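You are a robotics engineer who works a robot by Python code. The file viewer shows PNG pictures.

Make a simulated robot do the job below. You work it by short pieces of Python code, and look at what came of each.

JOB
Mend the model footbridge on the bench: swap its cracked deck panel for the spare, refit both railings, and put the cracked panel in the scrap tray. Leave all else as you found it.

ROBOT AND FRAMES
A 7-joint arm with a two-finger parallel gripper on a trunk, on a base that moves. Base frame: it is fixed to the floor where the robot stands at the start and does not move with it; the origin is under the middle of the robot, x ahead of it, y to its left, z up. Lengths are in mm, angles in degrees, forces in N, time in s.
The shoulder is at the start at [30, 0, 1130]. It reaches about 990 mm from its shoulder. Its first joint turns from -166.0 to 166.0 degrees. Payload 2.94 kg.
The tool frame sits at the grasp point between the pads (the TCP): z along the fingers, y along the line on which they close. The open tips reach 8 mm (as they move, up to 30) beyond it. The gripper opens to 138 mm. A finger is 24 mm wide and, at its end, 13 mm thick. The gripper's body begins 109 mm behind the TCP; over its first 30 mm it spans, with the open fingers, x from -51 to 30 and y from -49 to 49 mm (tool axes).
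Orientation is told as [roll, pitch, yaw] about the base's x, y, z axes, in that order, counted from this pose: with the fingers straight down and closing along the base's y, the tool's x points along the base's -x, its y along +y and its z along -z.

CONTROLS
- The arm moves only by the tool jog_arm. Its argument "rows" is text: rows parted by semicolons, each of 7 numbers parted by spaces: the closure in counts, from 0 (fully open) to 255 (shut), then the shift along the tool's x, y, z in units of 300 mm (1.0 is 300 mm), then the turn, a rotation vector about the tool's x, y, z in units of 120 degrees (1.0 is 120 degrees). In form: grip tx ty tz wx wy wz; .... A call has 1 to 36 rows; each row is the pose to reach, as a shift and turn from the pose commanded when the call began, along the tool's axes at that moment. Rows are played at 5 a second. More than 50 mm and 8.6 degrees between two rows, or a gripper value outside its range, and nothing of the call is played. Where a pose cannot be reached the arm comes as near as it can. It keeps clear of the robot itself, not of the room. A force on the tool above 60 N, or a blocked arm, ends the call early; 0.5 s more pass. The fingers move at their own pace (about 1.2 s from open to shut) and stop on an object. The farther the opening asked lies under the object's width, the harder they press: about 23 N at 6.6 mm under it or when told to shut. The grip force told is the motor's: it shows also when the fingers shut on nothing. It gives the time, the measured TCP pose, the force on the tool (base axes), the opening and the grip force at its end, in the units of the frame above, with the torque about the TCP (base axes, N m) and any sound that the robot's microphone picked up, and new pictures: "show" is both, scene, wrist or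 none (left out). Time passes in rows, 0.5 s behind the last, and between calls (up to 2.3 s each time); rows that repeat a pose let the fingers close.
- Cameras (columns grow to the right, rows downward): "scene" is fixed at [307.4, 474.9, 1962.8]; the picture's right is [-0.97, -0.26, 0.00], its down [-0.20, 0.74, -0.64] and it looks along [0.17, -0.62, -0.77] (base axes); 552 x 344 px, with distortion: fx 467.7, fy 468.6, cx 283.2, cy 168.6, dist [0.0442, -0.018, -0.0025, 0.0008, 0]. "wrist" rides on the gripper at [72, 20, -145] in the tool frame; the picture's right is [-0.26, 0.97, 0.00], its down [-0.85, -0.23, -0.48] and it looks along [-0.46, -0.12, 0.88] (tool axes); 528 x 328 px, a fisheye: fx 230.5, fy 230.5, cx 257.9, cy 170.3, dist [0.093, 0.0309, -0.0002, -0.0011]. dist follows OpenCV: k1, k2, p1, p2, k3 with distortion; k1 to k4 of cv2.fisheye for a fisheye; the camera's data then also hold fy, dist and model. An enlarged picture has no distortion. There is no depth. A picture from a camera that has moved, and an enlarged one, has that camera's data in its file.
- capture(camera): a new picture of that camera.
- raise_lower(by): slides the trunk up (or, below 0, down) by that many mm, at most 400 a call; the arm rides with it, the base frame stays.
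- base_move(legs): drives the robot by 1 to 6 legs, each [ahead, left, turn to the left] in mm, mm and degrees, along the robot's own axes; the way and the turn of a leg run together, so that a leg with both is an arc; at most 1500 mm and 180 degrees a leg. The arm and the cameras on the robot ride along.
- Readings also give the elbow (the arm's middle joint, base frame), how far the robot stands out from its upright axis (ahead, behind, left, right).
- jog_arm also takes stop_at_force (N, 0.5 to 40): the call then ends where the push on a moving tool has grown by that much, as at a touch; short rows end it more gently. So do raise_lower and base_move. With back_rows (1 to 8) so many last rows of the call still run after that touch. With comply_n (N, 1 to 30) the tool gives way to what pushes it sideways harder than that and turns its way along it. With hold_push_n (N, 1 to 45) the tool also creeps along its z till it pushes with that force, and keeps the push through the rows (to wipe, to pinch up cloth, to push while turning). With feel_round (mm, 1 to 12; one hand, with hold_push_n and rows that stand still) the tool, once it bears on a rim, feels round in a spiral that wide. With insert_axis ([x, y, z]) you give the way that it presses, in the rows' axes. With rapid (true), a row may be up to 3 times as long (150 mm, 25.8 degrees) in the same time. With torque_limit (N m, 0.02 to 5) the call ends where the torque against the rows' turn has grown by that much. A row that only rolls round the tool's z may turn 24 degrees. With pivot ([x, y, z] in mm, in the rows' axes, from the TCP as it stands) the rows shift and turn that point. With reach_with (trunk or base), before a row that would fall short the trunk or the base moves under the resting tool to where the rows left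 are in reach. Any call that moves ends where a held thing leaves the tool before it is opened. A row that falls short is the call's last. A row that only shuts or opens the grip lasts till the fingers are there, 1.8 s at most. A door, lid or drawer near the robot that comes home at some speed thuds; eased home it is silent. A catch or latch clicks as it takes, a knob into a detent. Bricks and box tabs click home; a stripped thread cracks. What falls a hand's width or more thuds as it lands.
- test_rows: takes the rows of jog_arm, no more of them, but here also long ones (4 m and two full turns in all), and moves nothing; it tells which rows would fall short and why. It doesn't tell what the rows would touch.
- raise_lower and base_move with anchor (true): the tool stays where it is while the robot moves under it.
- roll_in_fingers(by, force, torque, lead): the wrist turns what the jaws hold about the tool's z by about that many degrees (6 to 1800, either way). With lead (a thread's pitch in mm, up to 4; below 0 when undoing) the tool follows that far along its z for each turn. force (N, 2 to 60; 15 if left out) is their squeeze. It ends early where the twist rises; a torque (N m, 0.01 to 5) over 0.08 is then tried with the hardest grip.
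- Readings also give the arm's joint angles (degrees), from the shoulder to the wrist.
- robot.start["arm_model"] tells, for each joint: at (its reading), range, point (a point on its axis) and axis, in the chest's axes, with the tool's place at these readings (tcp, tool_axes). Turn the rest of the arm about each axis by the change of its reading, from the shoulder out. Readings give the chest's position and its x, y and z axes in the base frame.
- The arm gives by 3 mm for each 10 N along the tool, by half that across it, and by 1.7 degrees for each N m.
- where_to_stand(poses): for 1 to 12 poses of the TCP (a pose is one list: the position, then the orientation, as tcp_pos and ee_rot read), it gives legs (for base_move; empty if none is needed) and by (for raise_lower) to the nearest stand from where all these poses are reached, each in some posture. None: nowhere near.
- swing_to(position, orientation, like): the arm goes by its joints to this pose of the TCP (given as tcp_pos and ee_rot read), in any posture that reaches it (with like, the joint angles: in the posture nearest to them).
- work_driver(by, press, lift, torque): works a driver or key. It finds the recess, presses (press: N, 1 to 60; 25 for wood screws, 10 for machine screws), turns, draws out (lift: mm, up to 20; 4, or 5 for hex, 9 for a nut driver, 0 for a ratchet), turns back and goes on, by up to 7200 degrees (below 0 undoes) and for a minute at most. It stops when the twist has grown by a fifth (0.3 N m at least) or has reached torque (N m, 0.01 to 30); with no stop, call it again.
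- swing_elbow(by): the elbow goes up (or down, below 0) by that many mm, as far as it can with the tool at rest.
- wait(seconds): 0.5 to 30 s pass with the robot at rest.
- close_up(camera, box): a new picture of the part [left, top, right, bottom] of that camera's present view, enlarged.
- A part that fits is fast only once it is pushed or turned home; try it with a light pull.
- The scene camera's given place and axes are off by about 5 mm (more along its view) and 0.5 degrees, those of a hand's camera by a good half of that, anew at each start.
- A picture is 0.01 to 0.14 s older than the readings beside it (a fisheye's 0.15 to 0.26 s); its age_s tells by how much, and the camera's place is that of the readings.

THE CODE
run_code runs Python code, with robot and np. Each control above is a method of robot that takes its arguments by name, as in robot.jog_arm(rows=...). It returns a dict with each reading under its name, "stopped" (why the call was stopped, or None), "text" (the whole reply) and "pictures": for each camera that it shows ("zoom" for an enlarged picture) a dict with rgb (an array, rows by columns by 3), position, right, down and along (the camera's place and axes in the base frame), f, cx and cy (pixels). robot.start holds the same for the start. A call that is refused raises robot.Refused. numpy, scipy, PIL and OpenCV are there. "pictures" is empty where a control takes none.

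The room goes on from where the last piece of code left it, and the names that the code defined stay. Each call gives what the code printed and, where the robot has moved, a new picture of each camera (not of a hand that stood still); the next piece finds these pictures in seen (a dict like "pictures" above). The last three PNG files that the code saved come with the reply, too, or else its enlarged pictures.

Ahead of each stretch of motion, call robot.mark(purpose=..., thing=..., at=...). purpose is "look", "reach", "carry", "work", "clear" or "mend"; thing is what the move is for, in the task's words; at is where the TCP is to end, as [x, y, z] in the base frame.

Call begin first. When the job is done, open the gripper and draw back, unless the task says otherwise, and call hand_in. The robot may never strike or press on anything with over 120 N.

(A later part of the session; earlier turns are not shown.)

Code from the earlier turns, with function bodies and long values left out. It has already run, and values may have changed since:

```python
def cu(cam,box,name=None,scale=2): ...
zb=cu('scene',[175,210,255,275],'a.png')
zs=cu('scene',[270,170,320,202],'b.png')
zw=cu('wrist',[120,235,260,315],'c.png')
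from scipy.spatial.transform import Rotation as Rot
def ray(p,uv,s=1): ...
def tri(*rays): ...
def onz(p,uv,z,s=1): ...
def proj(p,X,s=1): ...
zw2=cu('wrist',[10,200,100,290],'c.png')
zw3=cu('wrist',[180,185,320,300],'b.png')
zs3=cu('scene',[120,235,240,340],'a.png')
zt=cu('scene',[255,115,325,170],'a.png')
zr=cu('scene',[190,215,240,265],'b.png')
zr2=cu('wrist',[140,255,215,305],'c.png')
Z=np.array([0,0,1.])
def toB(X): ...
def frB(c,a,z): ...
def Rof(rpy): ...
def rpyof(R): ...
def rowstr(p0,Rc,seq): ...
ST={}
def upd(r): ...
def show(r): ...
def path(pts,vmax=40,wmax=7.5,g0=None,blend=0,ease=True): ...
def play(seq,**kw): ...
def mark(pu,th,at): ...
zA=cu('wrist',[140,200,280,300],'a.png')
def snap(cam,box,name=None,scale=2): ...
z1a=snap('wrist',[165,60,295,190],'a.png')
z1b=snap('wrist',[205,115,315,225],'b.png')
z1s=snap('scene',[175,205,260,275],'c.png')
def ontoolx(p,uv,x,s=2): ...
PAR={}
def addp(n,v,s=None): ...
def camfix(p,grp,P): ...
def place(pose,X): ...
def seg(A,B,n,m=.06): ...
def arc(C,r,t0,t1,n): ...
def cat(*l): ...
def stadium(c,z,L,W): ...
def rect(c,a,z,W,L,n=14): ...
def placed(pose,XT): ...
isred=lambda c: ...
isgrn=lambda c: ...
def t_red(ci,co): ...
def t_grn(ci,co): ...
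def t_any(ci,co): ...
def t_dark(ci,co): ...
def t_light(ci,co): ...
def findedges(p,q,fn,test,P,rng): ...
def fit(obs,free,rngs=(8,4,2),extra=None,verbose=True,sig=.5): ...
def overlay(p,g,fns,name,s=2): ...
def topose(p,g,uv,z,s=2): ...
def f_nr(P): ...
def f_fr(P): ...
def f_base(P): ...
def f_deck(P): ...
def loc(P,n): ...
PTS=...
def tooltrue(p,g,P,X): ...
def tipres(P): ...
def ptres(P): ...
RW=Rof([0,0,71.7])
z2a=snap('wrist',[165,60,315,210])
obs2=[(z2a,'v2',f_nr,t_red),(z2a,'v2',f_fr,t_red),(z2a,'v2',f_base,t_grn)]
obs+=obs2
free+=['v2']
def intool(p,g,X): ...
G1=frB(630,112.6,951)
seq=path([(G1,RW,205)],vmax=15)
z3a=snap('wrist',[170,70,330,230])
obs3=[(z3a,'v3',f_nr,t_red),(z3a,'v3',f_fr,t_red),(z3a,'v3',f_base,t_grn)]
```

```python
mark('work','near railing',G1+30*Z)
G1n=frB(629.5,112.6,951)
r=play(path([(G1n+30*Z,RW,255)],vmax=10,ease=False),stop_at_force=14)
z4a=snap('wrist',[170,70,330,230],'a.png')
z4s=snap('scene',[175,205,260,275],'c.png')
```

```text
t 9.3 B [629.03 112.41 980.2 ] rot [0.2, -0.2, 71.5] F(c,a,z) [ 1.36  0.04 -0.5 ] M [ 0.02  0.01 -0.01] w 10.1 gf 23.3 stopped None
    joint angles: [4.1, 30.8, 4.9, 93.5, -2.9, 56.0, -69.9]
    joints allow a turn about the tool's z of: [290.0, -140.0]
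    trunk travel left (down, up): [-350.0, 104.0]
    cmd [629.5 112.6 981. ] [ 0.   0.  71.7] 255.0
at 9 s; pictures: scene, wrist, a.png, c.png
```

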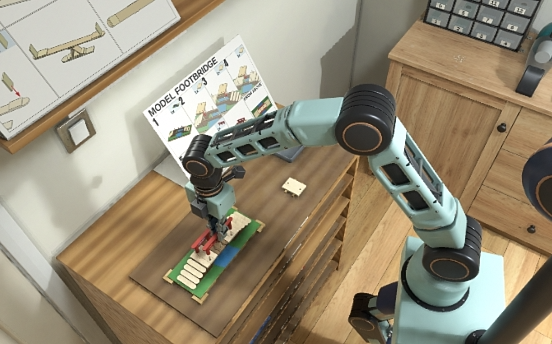

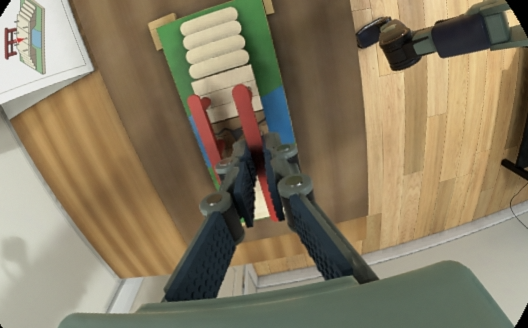

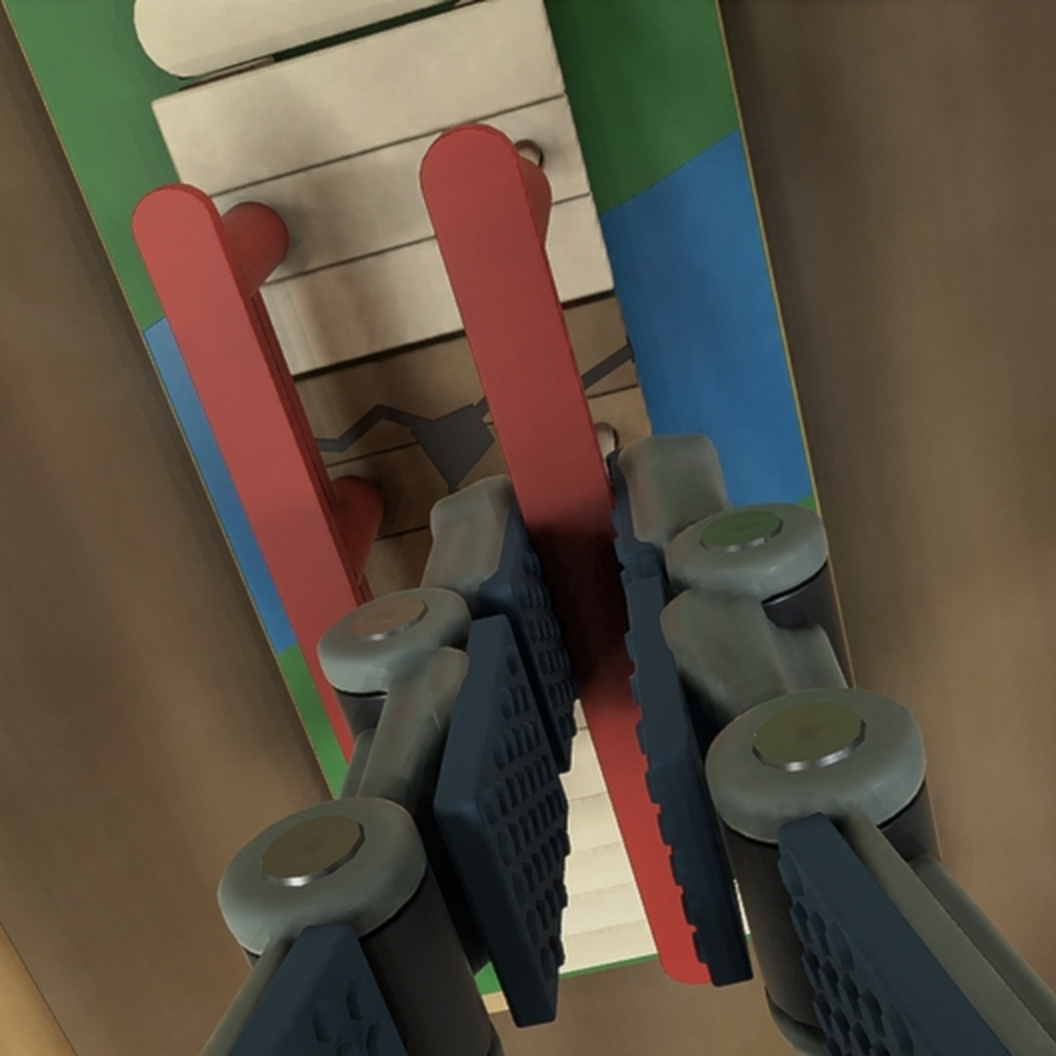

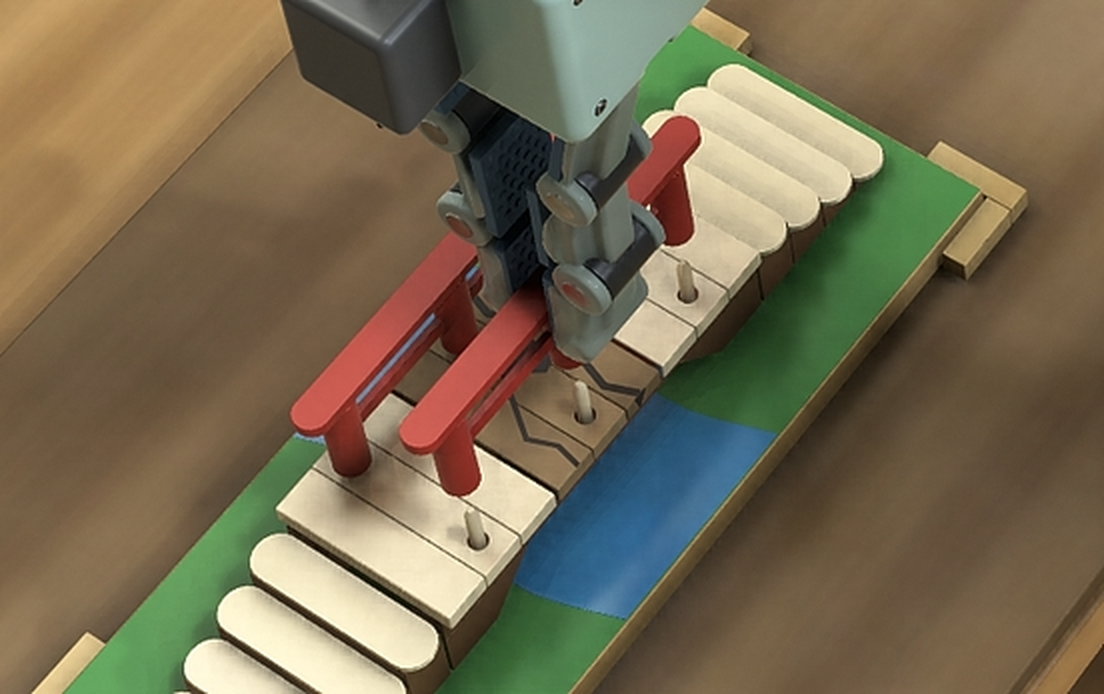

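```python
def cray(p,g,uv): return ray(camfix(p,g,PAR),uv,2)
def remeasure():
  for n,pa,a,pb,b in [('spare hole near',zs,(660,416),zw2,(668,297)),('spare hole far',zs,(400,282),zw2,(723,391)),
   ('mat corner',zs3,(793,675),zw3,(668,285)),('green near',zs3,(685,419),zw3,(470,555)),('bracket top',zs3,(693,449),zw3,(502,525)),('bracket bot',zs3,(692,463),zw3,(503,504)),
   ('tray near +y',zt,(560,551),zw2,(525,487)),('tray near -y',zt,(825,240),zw2,(146,475)),('tray far +y',zt,(239,400),zw2,(640,660)),('tray far -y',zt,(513,101),zw2,(300,650))]:
    X,e=tri(cray(pa,'scene',a),cray(pb,'v0',b)); print(n,toB(X),e)
remeasure()
print('mat far left',topose(zs3,'scene',(212,272),865))
addp('v4',np.zeros(6),[.7,.7,.5,.1,.1,.15])
addp('h1',[628.8,114.4,973.4,.3,0,0],[5,5,5,3,3,.5])
def f_h(k): return lambda P: placed(P[k],stadium(0,0,P['rail'][2],P['rail'][3]))
obs4=[(z4a,'v4',f_fr,t_red),(z4a,'v4',f_base,t_grn),(z4a,'v4',f_h('h1'),t_red),(z4s,'scene',f_h('h1'),t_red)]
M=fit(obs4,['v4','h1'],rngs=(8,4,2))
def railintool(p,g,k):
    E=intool(p,g,place(PAR[k],np.array([[0,-52,0],[0,52,0.]]))); return E
print(railintool(z4a,'v4','h1'))
overlay(z4a,'v4',[f_h('h1'),f_fr,f_base,f_deck],'a.png');overlay(z4s,'scene',[f_h('h1'),f_fr,f_base],'b.png')
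```

```text
spare hole near [ 570.03 -178.14  878.71] [0.05, 0.05]
spare hole far [ 612.21 -178.02  878.51] [0.14, 0.14]
mat corner [504.34 293.5  863.48] [0.26, 0.26]
green near [594.01 243.99 877.49] [0.03, 0.03]
bracket top [584.12 251.85 875.69] [0.99, 0.99]
bracket bot [585.34 252.64 865.87] [0.06, 0.06]
tray near +y [ 655.44 -256.67  885.56] [1.1, 1.1]
tray near -y [ 656.66 -382.06  886.34] [1.13, 1.13]
tray far +y [ 747.23 -253.27  888.3 ] [0.08, 0.08]
tray far -y [ 749.47 -378.79  888.11] [0.79, 0.79]
mat far left [792.32 296.12 865.  ]
n/med px [(37, 0.29), (21, 0.14), (45, 0.27), (54, 0.13)]
v4 [ 0.41  0.3  -0.46 -0.11 -0.09 -0.  ]
h1 [629.82 114.73 974.64   0.35  -0.18   0.09]
[[ 50.12  -0.56   4.83]
 [-53.88  -0.47   5.39]]
at 9 s; pictures: a.png, b.png
```

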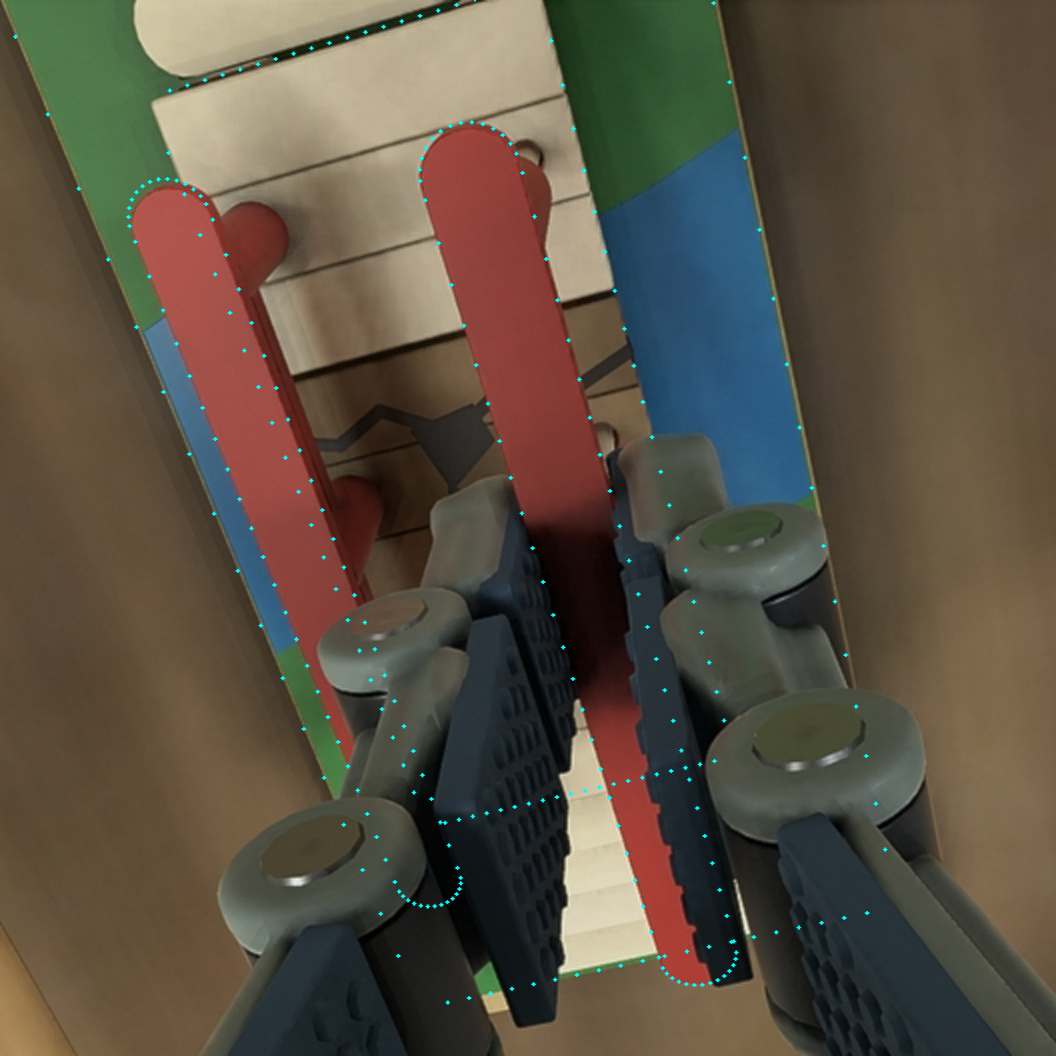

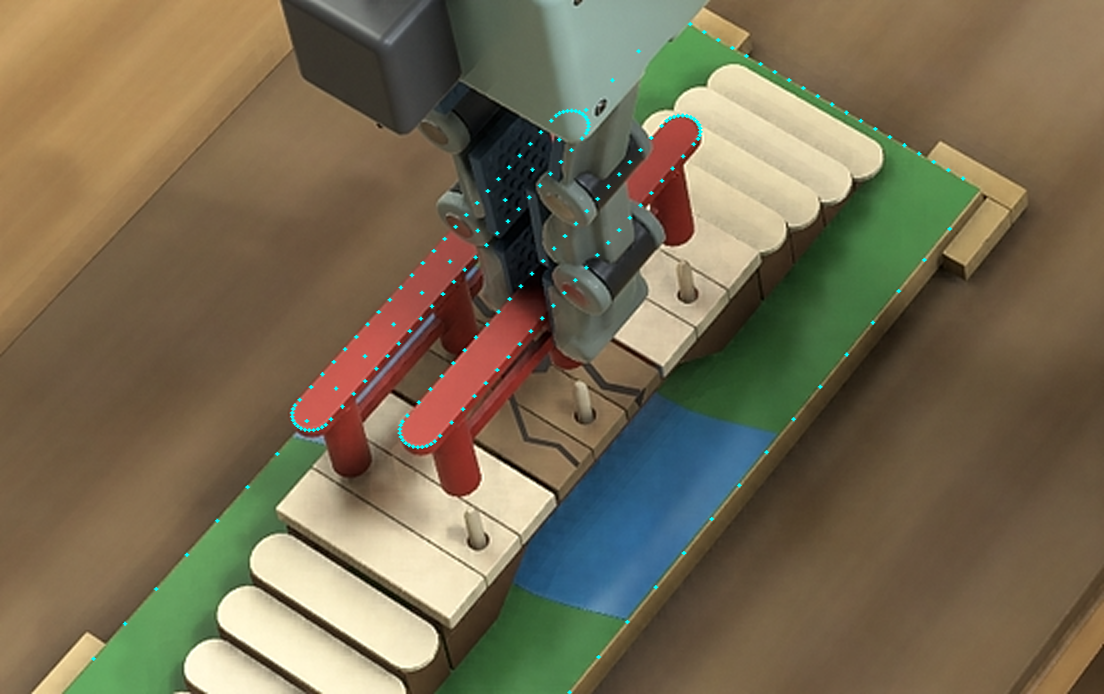

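```python
K1=frB(555,112.6,908)
mark('carry','near railing',K1)
r=play(path([(frB(590,112.6,981),RW,255),(frB(555,112.6,955),RW,255),(frB(555,112.6,914),RW,255)],vmax=30,blend=15))
r=play(path([(frB(555,112.6,903),RW,255)],vmax=2.2,ease=False),stop_at_force=2.5)
z5a=snap('wrist',[170,70,330,230],'a.png')
z5s=snap('scene',[190,225,275,295],'c.png')
```

```text
t 11.2 B [555.34 113.52 913.6 ] rot [0.2, -0.1, 71.5] F(c,a,z) [-0.32 -0.    0.3 ] M [0.01 0.03 0.04] w 10.1 gf 23.1 stopped None
    joint angles: [2.0, 28.2, 5.3, 111.7, -3.7, 40.4, -66.0]
    joints allow a turn about the tool's z of: [290.0, -150.0]
    trunk travel left (down, up): [-350.0, 104.0]
    cmd [555.  112.6 914. ] [ 0.   0.  71.7] 255.0
t 12.6 B [555.7  112.17 908.2 ] rot [0.2, -0.2, 71.5] F(c,a,z) [-0.41  0.28 -0.5 ] M [0.   0.02 0.  ] w 10.1 gf 22.6 stopped stopped in row 4: the force on the tool changed by as much as was asked; the commanded pose now lies on the row's line, as far along as the tool got
    joint angles: [2.0, 28.8, 5.3, 111.8, -3.8, 39.6, -66.0]
    joints allow a turn about the tool's z of: [290.0, -150.0]
    trunk travel left (down, up): [-350.0, 104.0]
    stopped in row 4: the force on the tool changed by as much as was asked; the commanded pose now lies on the row's line, as far along as the tool got
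    cmd [555.7  112.17 908.2 ] [ 0.2 -0.2 71.5] 255.0
at 13 s; pictures: scene, wrist, a.png, c.png
```

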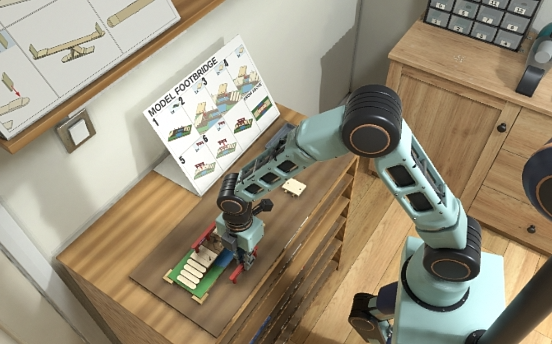

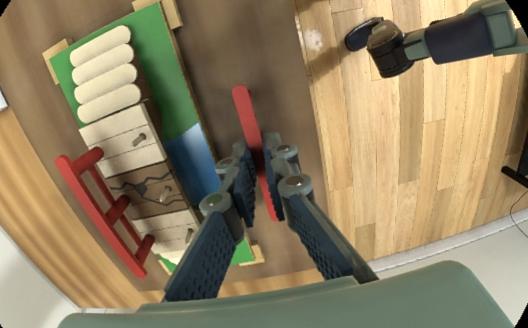

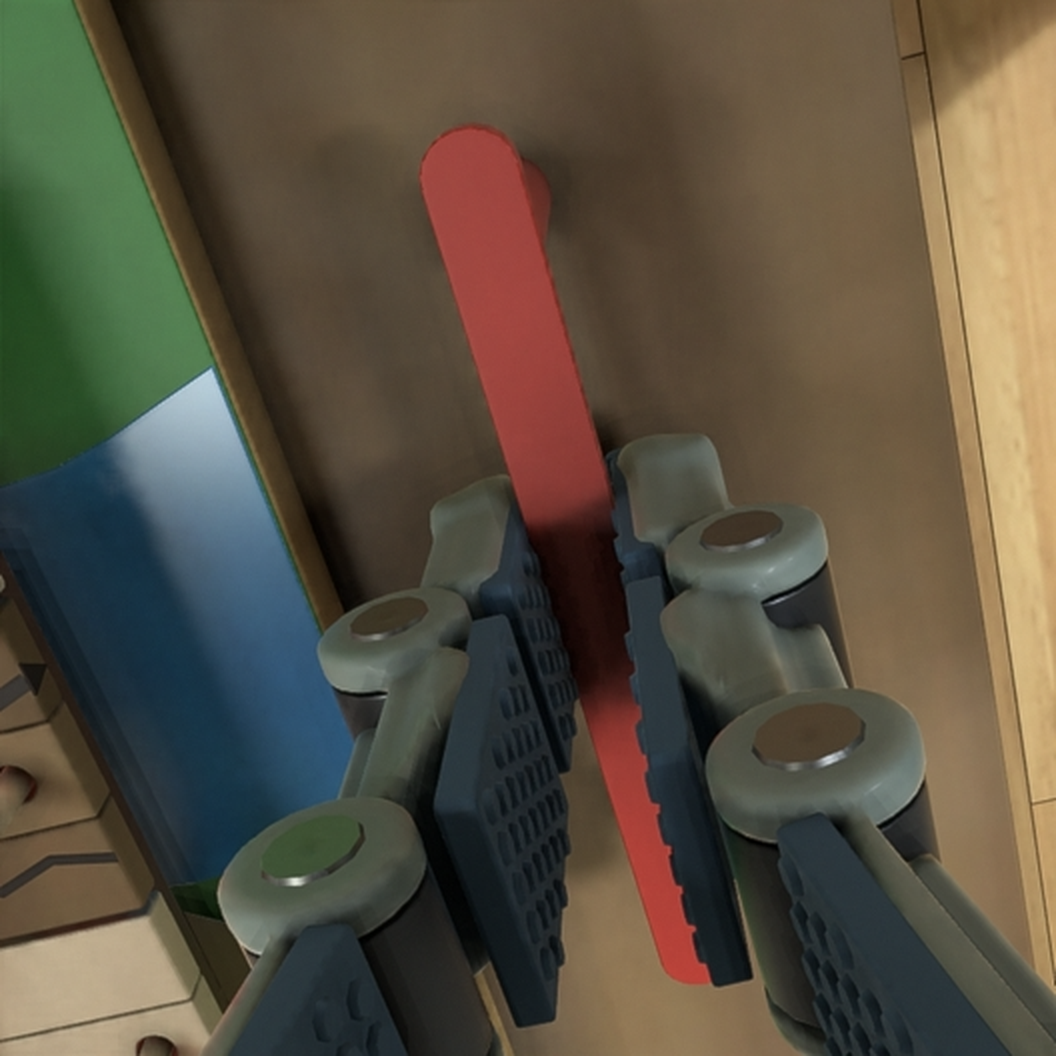

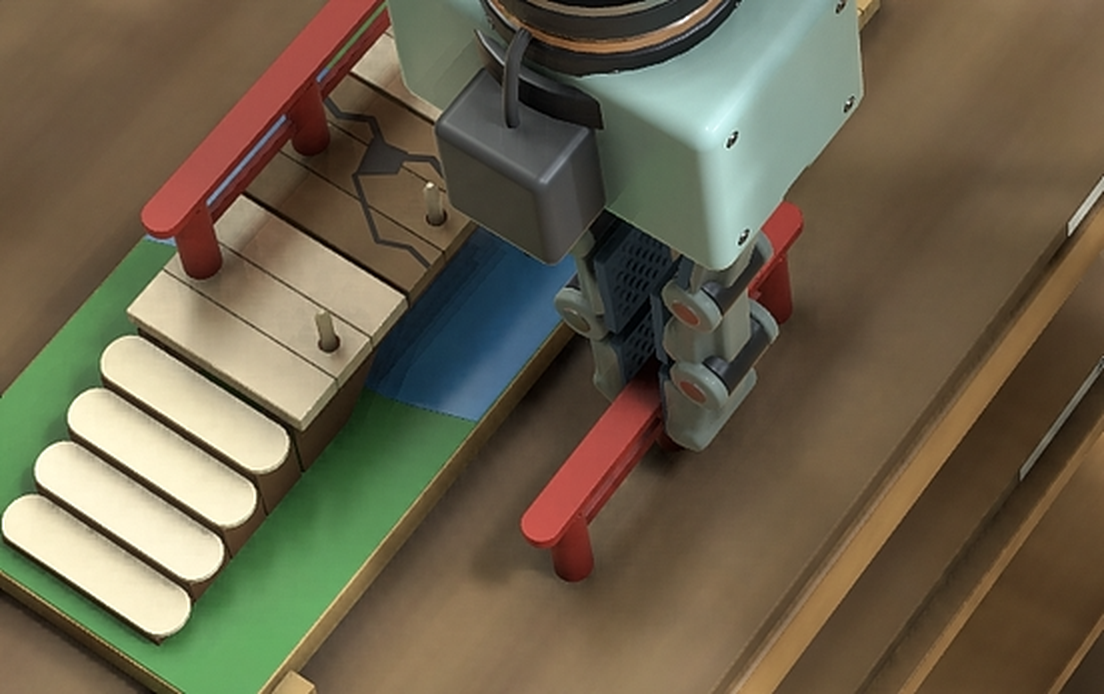

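```python
ST['p']=frB(555,112.6,908.4); ST['R']=RW.copy(); K1=ST['p'].copy()
z5b=snap('wrist',[70,120,220,270])
mark('clear','near railing',frB(555,112.6,940))
r=play([(200,K1,RW)]+path([(frB(555,112.6,936),RW,200)],vmax=20,ease=False)[:0]+[(200,K1+3*Z,RW),(200,K1+13*Z,RW),(200,K1+30*Z,RW)])
z6a=snap('wrist',[170,70,330,230])
mark('reach','far railing',frB(671.4,113.5,951))
r=play(path([(frB(600,113,980),RW,200),(frB(671.4,113.5,978),RW,200)],vmax=35,blend=15))
z7a=snap('wrist',[190,65,340,215])
z7s=snap('scene',[175,205,275,295],'c.png')
addp('v7',np.zeros(6),[.7,.7,.5,.1,.1,.15])
obs7=[(z7a,'v7',f_fr,t_red),(z7a,'v7',f_base,t_grn),(z7a,'v7',f_deck,t_any)]
M=fit(obs7,['v7'],rngs=(10,4,2))
print('rail ends in tool',intool(z7a,'v7',loc(PAR,'fr-')),intool(z7a,'v7',loc(PAR,'fr+')))
overlay(z7a,'v7',[f_fr,f_base,f_deck],'a.png')
```

```text
t 14.1 B [552.43 114.33 939.  ] rot [0.2, -0.2, 71.5] F(c,a,z) [-0.58  1.39 -0.3 ] M [ 0.01  0.   -0.01] w 30.2 gf 0.0 stopped None
    joint angles: [2.2, 25.4, 5.7, 111.1, -3.4, 43.8, -66.2]
    joints allow a turn about the tool's z of: [290.0, -150.0]
    trunk travel left (down, up): [-350.0, 104.0]
    cmd [555.  112.6 938.4] [ 0.   0.  71.7] 200
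t 15.7 B [669.38 112.42 978.9 ] rot [0.3, -0.1, 71.5] F(c,a,z) [ 0.18  1.01 -0.2 ] M [-0.04 -0.    0.02] w 30.2 gf 0.1 stopped None
    joint angles: [5.5, 36.8, 5.4, 83.7, -3.6, 60.0, -71.0]
    joints allow a turn about the tool's z of: [280.0, -130.0]
    trunk travel left (down, up): [-350.0, 104.0]
    cmd [671.4 113.5 978. ] [ 0.   0.  71.7] 200.0
n/med px [(60, 0.34), (22, 0.73), (32, 0.56)]
v7 [0.96 0.3  0.32 0.08 0.03 0.05]
rail ends in tool [50.68 -0.87 35.64] [-53.4   -0.95  35.94]
at 16 s; pictures: scene, wrist, c.png, a.png
```

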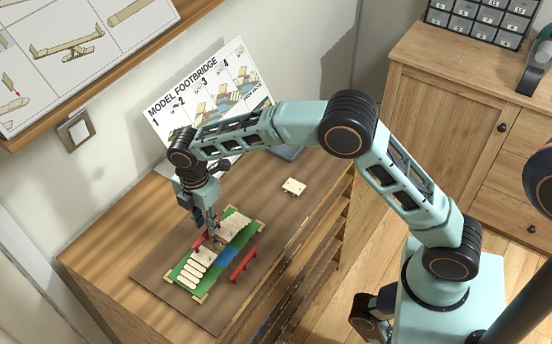

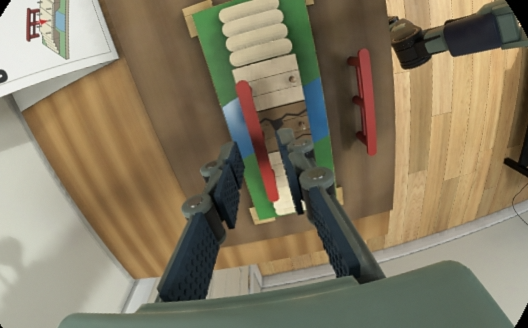

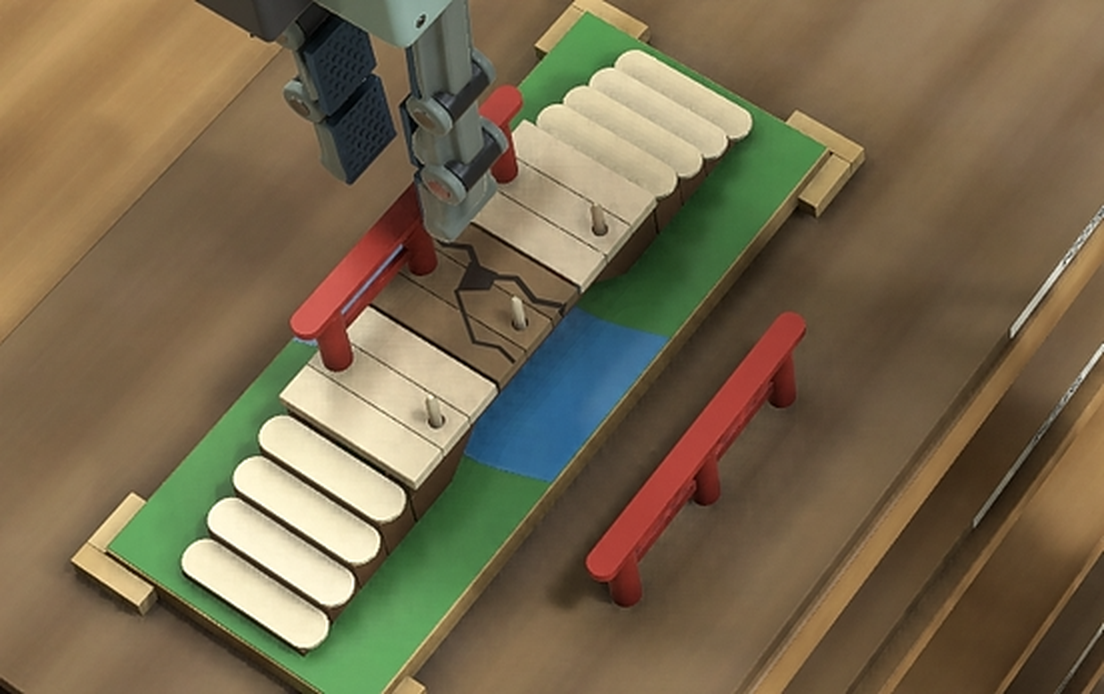

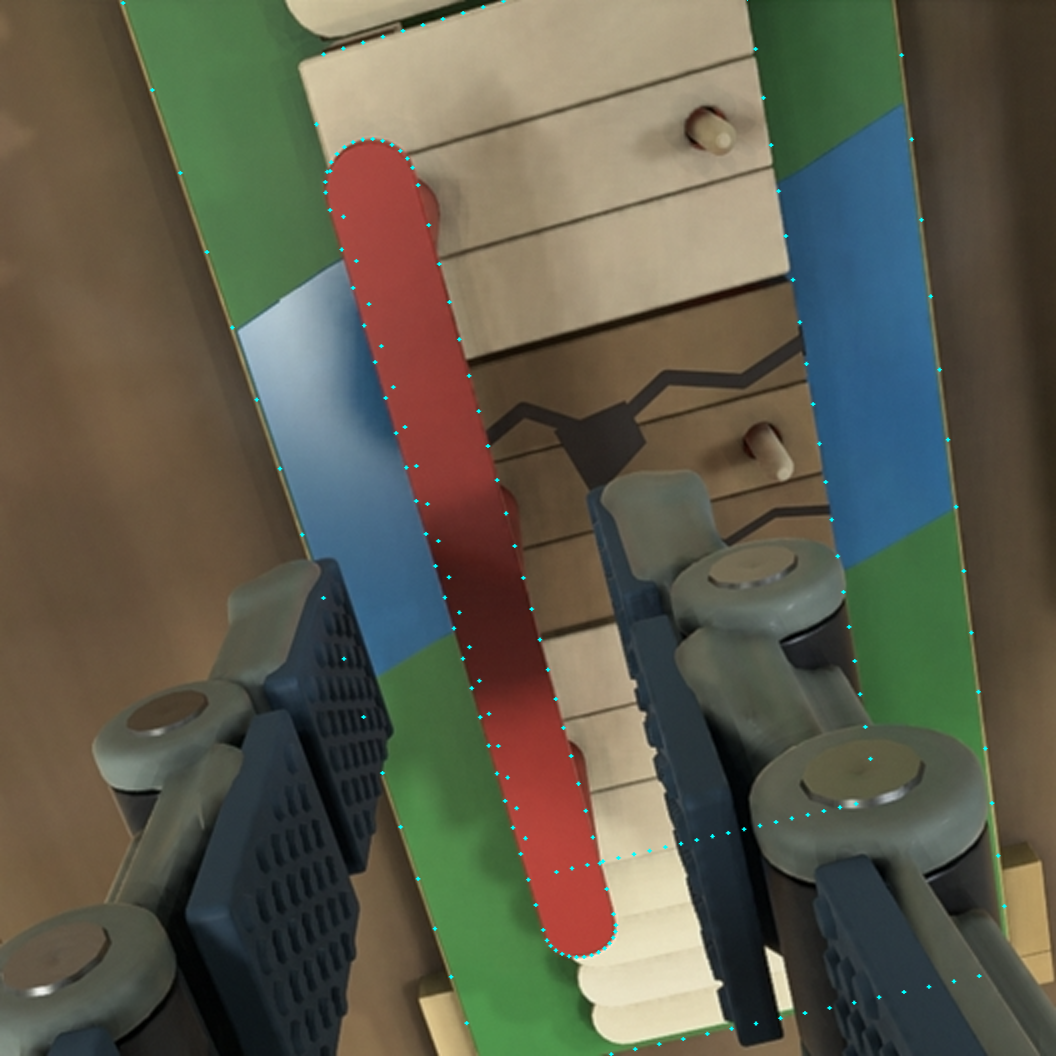

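```python
G2=frB(671.5,113.8,951)
mark('reach','far railing',G2)
r=play(path([(G2,RW,205)],vmax=15)+[(255,G2,RW)]*3)
z8a=snap('wrist',[170,70,330,230])
z8s=snap('scene',[175,205,260,275],'b.png')
assert 8<r['gripper_width']<12 and np.linalg.norm(r['ft_force'])<5
mark('work','far railing',G2+30*Z)
r=play(path([(G2+30*Z,RW,255)],vmax=10,ease=False),stop_at_force=14)
z9a=snap('wrist',[170,70,330,230],'a.png')
z9s=snap('scene',[175,205,260,275],'c.png')
```

```text
t 17.8 B [671.07 115.21 950.7 ] rot [0.3, -0.1, 71.5] F(c,a,z) [-0.41  0.28  0.6 ] M [0.03 0.   0.03] w 9.9 gf 23.0 stopped None
    mean force: [0.28, -0.29, 0.2]
    joint angles: [5.3, 38.9, 5.3, 84.9, -3.9, 56.6, -70.6]
    joints allow a turn about the tool's z of: [280.0, -130.0]
    trunk travel left (down, up): [-350.0, 104.0]
    cmd [671.5 113.8 951. ] [ 0.   0.  71.7] 255
t 19.5 B [670.89 114.83 980.5 ] rot [0.3, -0.1, 71.5] F(c,a,z) [-0.13  0.38 -0.5 ] M [-0.01  0.02  0.  ] w 9.9 gf 22.7 stopped None
    joint angles: [5.5, 36.7, 5.6, 83.3, -3.7, 60.4, -70.8]
    joints allow a turn about the tool's z of: [280.0, -130.0]
    trunk travel left (down, up): [-350.0, 104.0]
    cmd [671.5 113.8 981. ] [ 0.   0.  71.7] 255.0
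at 20 s; pictures: scene, wrist, b.png, a.png, c.png
```

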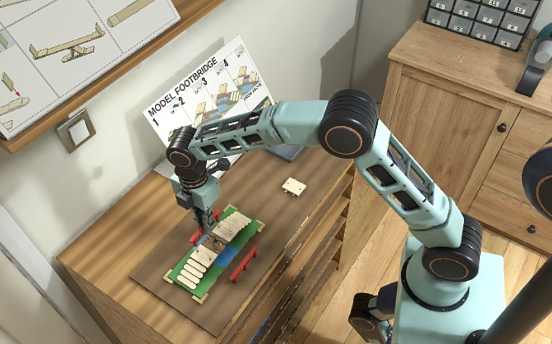

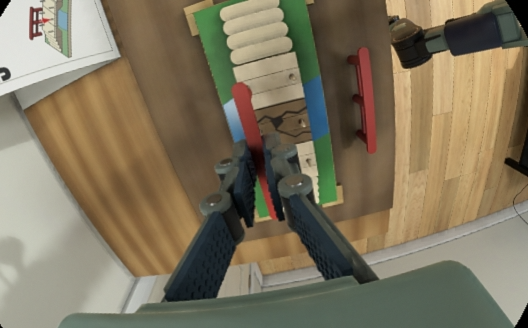

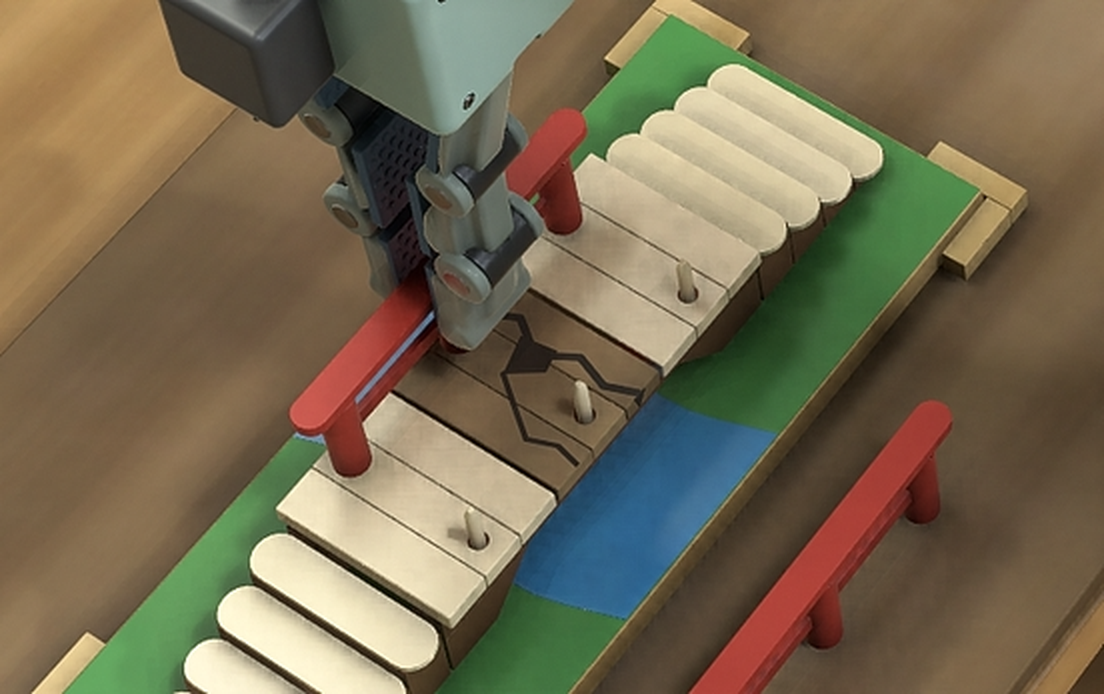

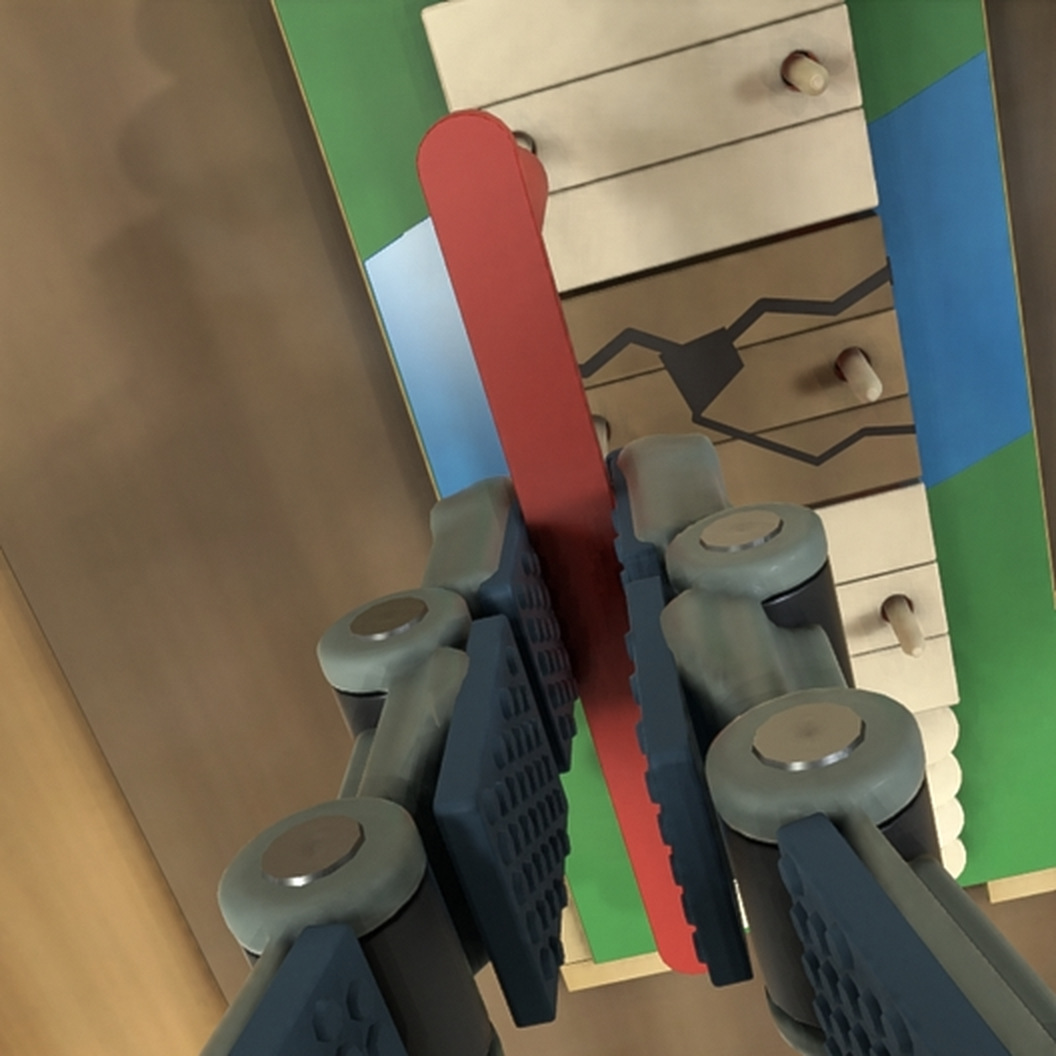

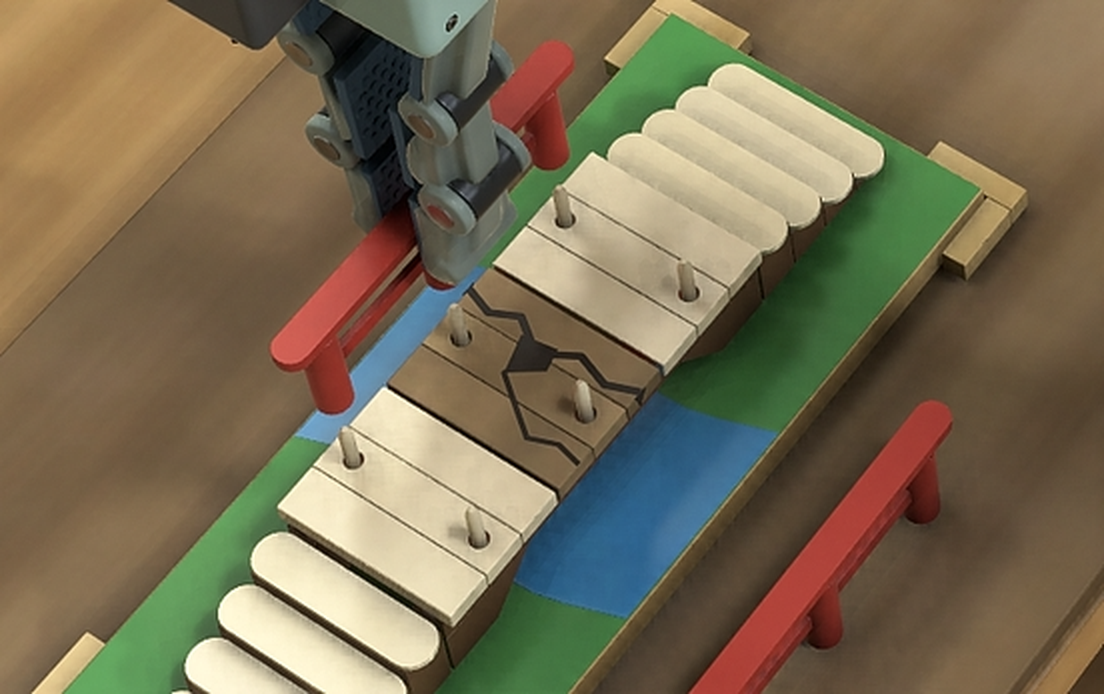

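```python
K2=frB(745,113.8,908)
mark('carry','far railing',K2)
r=play(path([(frB(712,113.8,981),RW,255),(frB(745,113.8,955),RW,255),(frB(745,113.8,913),RW,255)],vmax=30,blend=15))
r=play(path([(frB(745,113.8,903),RW,255)],vmax=2,ease=False),stop_at_force=2.5)
z10a=snap('wrist',[170,70,330,230],'a.png')
z10b=snap('wrist',[290,50,430,220],'b.png')
z10s=snap('scene',[160,200,260,280],'c.png')
```

```text
t 21.3 B [744.06 114.6  912.4 ] rot [-0.3, 0.1, 71.6] F(c,a,z) [0.12 0.89 0.  ] M [-0.02  0.    0.  ] w 9.9 gf 22.8 stopped None
    joint angles: [6.2, 52.8, 5.1, 65.7, -4.8, 61.5, -72.4]
    joints allow a turn about the tool's z of: [270.0, -120.0]
    trunk travel left (down, up): [-350.0, 104.0]
    cmd [745.  113.8 913. ] [ 0.   0.  71.7] 255.0
t 22.7 B [744.25 115.3  909.9 ] rot [-0.4, 0.1, 71.6] F(c,a,z) [-0.29  0.85  0.2 ] M [ 0.05 -0.02 -0.01] w 9.9 gf 22.6 stopped stopped in row 4: the force on the tool changed by as much as was asked; the commanded pose now lies on the row's line, as far along as the tool got
    joint angles: [6.3, 53.1, 5.1, 65.7, -4.8, 61.2, -72.5]
    joints allow a turn about the tool's z of: [270.0, -120.0]
    trunk travel left (down, up): [-350.0, 104.0]
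    stopped in row 4: the force on the tool changed by as much as was asked; the commanded pose now lies on the row's line, as far along as the tool got
    cmd [744.25 115.3  909.9 ] [-0.4  0.1 71.6] 255.0
at 23 s; pictures: scene, wrist, a.png, b.png, c.png
```

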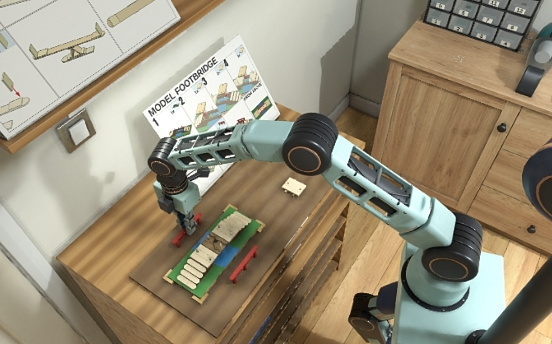

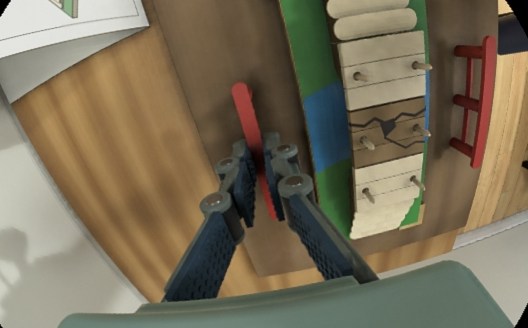

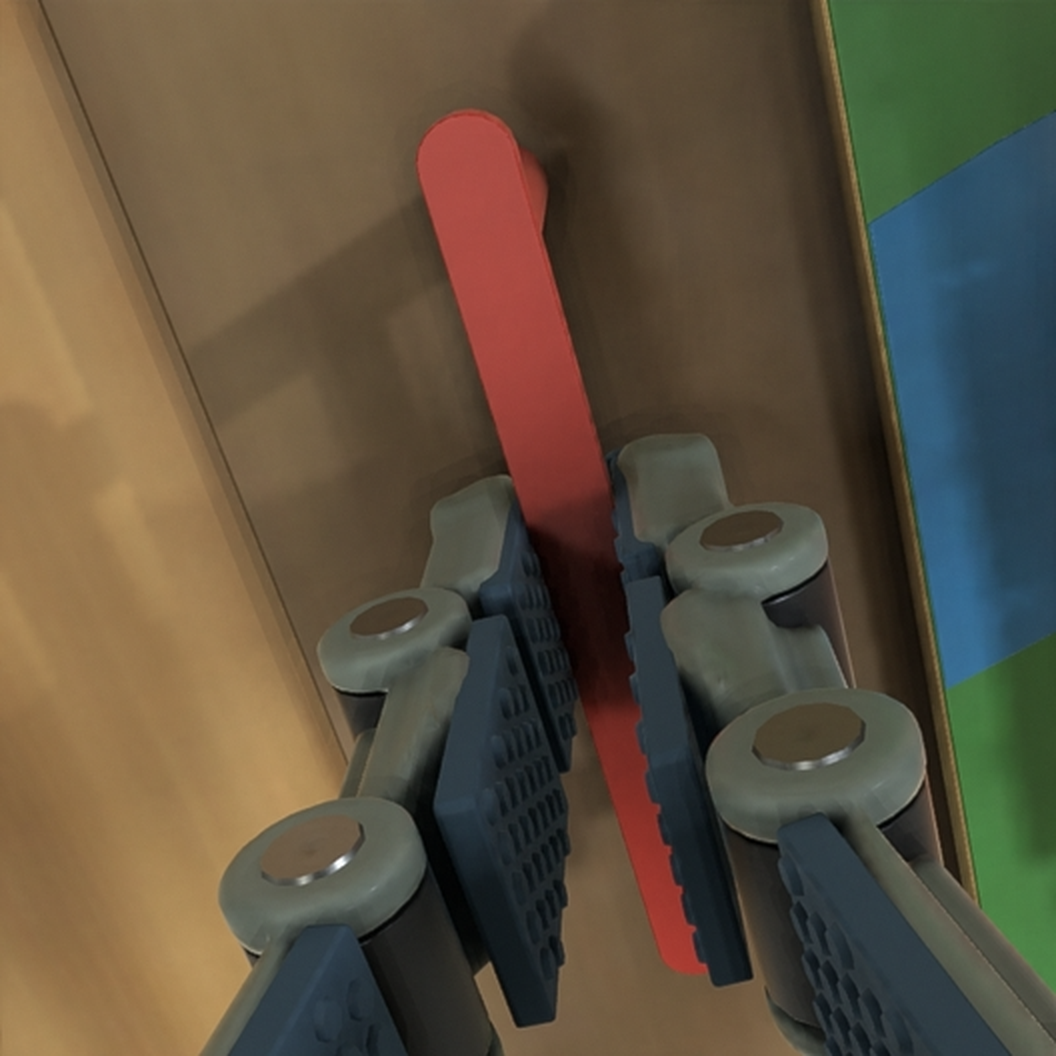

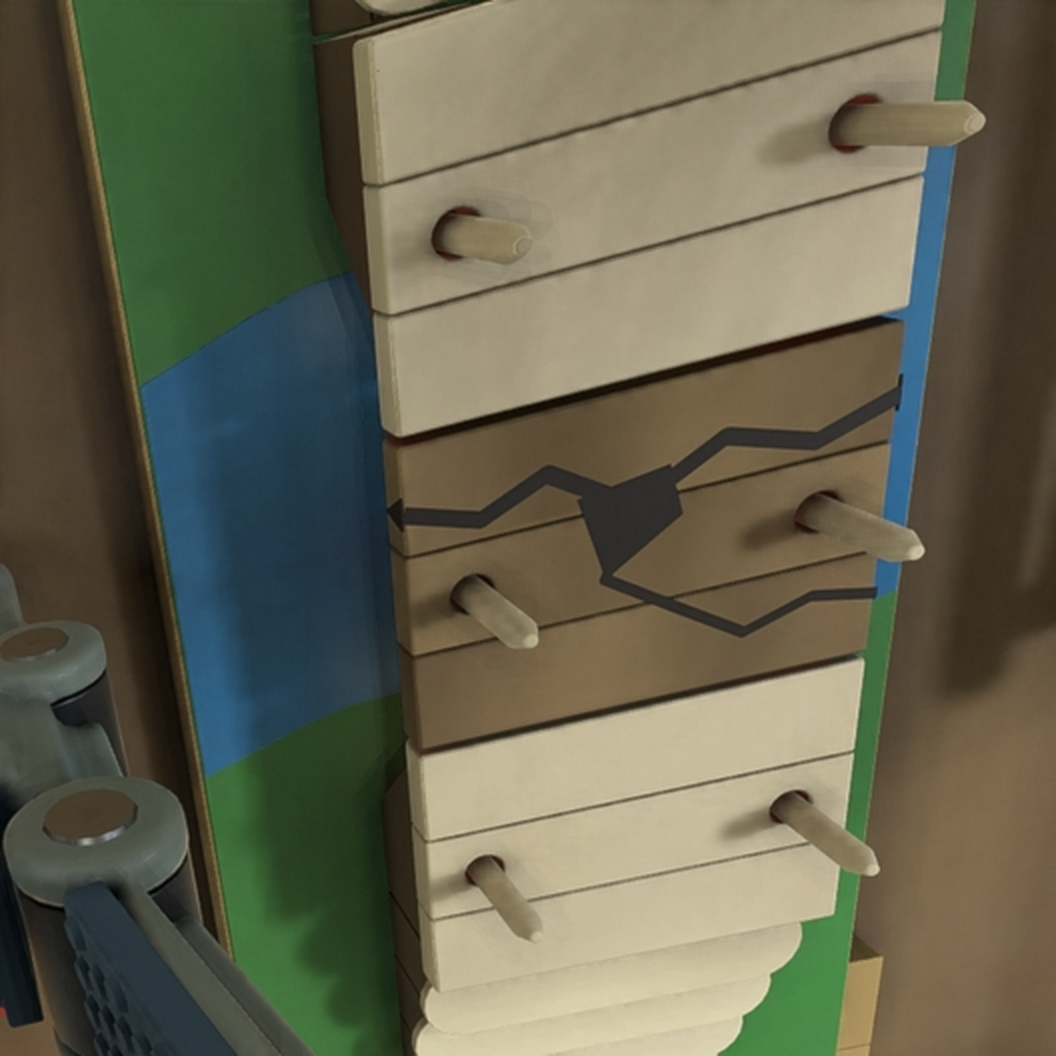

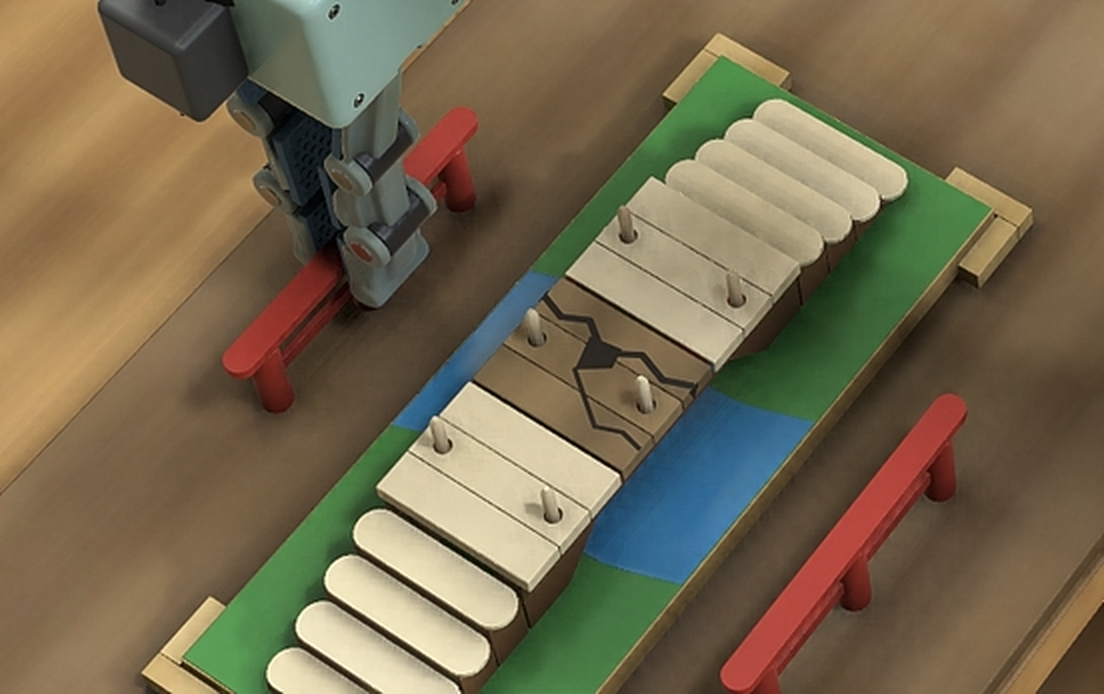

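```python
ST['p']=frB(745,113.8,910); ST['R']=RW.copy(); K2=ST['p'].copy()
mark('clear','far railing',K2+30*Z)
r=play([(200,K2,RW),(200,K2+3*Z,RW),(200,K2+13*Z,RW),(200,K2+30*Z,RW)])
z11a=snap('wrist',[170,70,330,230])
mark('reach','cracked panel',frB(650.5,114,921))
r=play(path([(frB(722,114,962),RW,175),(frB(650.5,114,958),RW,112)],vmax=30,blend=15))
z12a=snap('wrist',[170,60,350,240],'a.png')
z12b=snap('wrist',[205,95,305,195],'b.png')
z12s=snap('scene',[160,200,260,280],'c.png')
```

```text
t 24.2 B [744.54 114.45 938.5 ] rot [-0.4, 0.1, 71.6] F(c,a,z) [-0.19 -0.06 -0.4 ] M [0.   0.   0.03] w 30.2 gf 0.1 stopped None
    joint angles: [6.4, 50.7, 5.3, 65.1, -4.7, 64.1, -72.6]
    joints allow a turn about the tool's z of: [270.0, -110.0]
    trunk travel left (down, up): [-350.0, 104.0]
    cmd [745.  113.8 940. ] [ 0.   0.  71.7] 200
t 25.9 B [649.51 115.26 956.7 ] rot [0.0, 0.0, 71.4] F(c,a,z) [ 0.5   0.38 -0.6 ] M [ 0.02 -0.02 -0.04] w 77.7 gf 0.0 stopped None
    joint angles: [5.3, 35.6, 6.1, 89.9, -4.5, 54.8, -69.2]
    joints allow a turn about the tool's z of: [280.0, -140.0]
    trunk travel left (down, up): [-350.0, 104.0]
    cmd [650.5 114.  958. ] [ 0.   0.  71.7] 112.0
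at 26 s; pictures: scene, wrist, a.png, b.png, c.png
```

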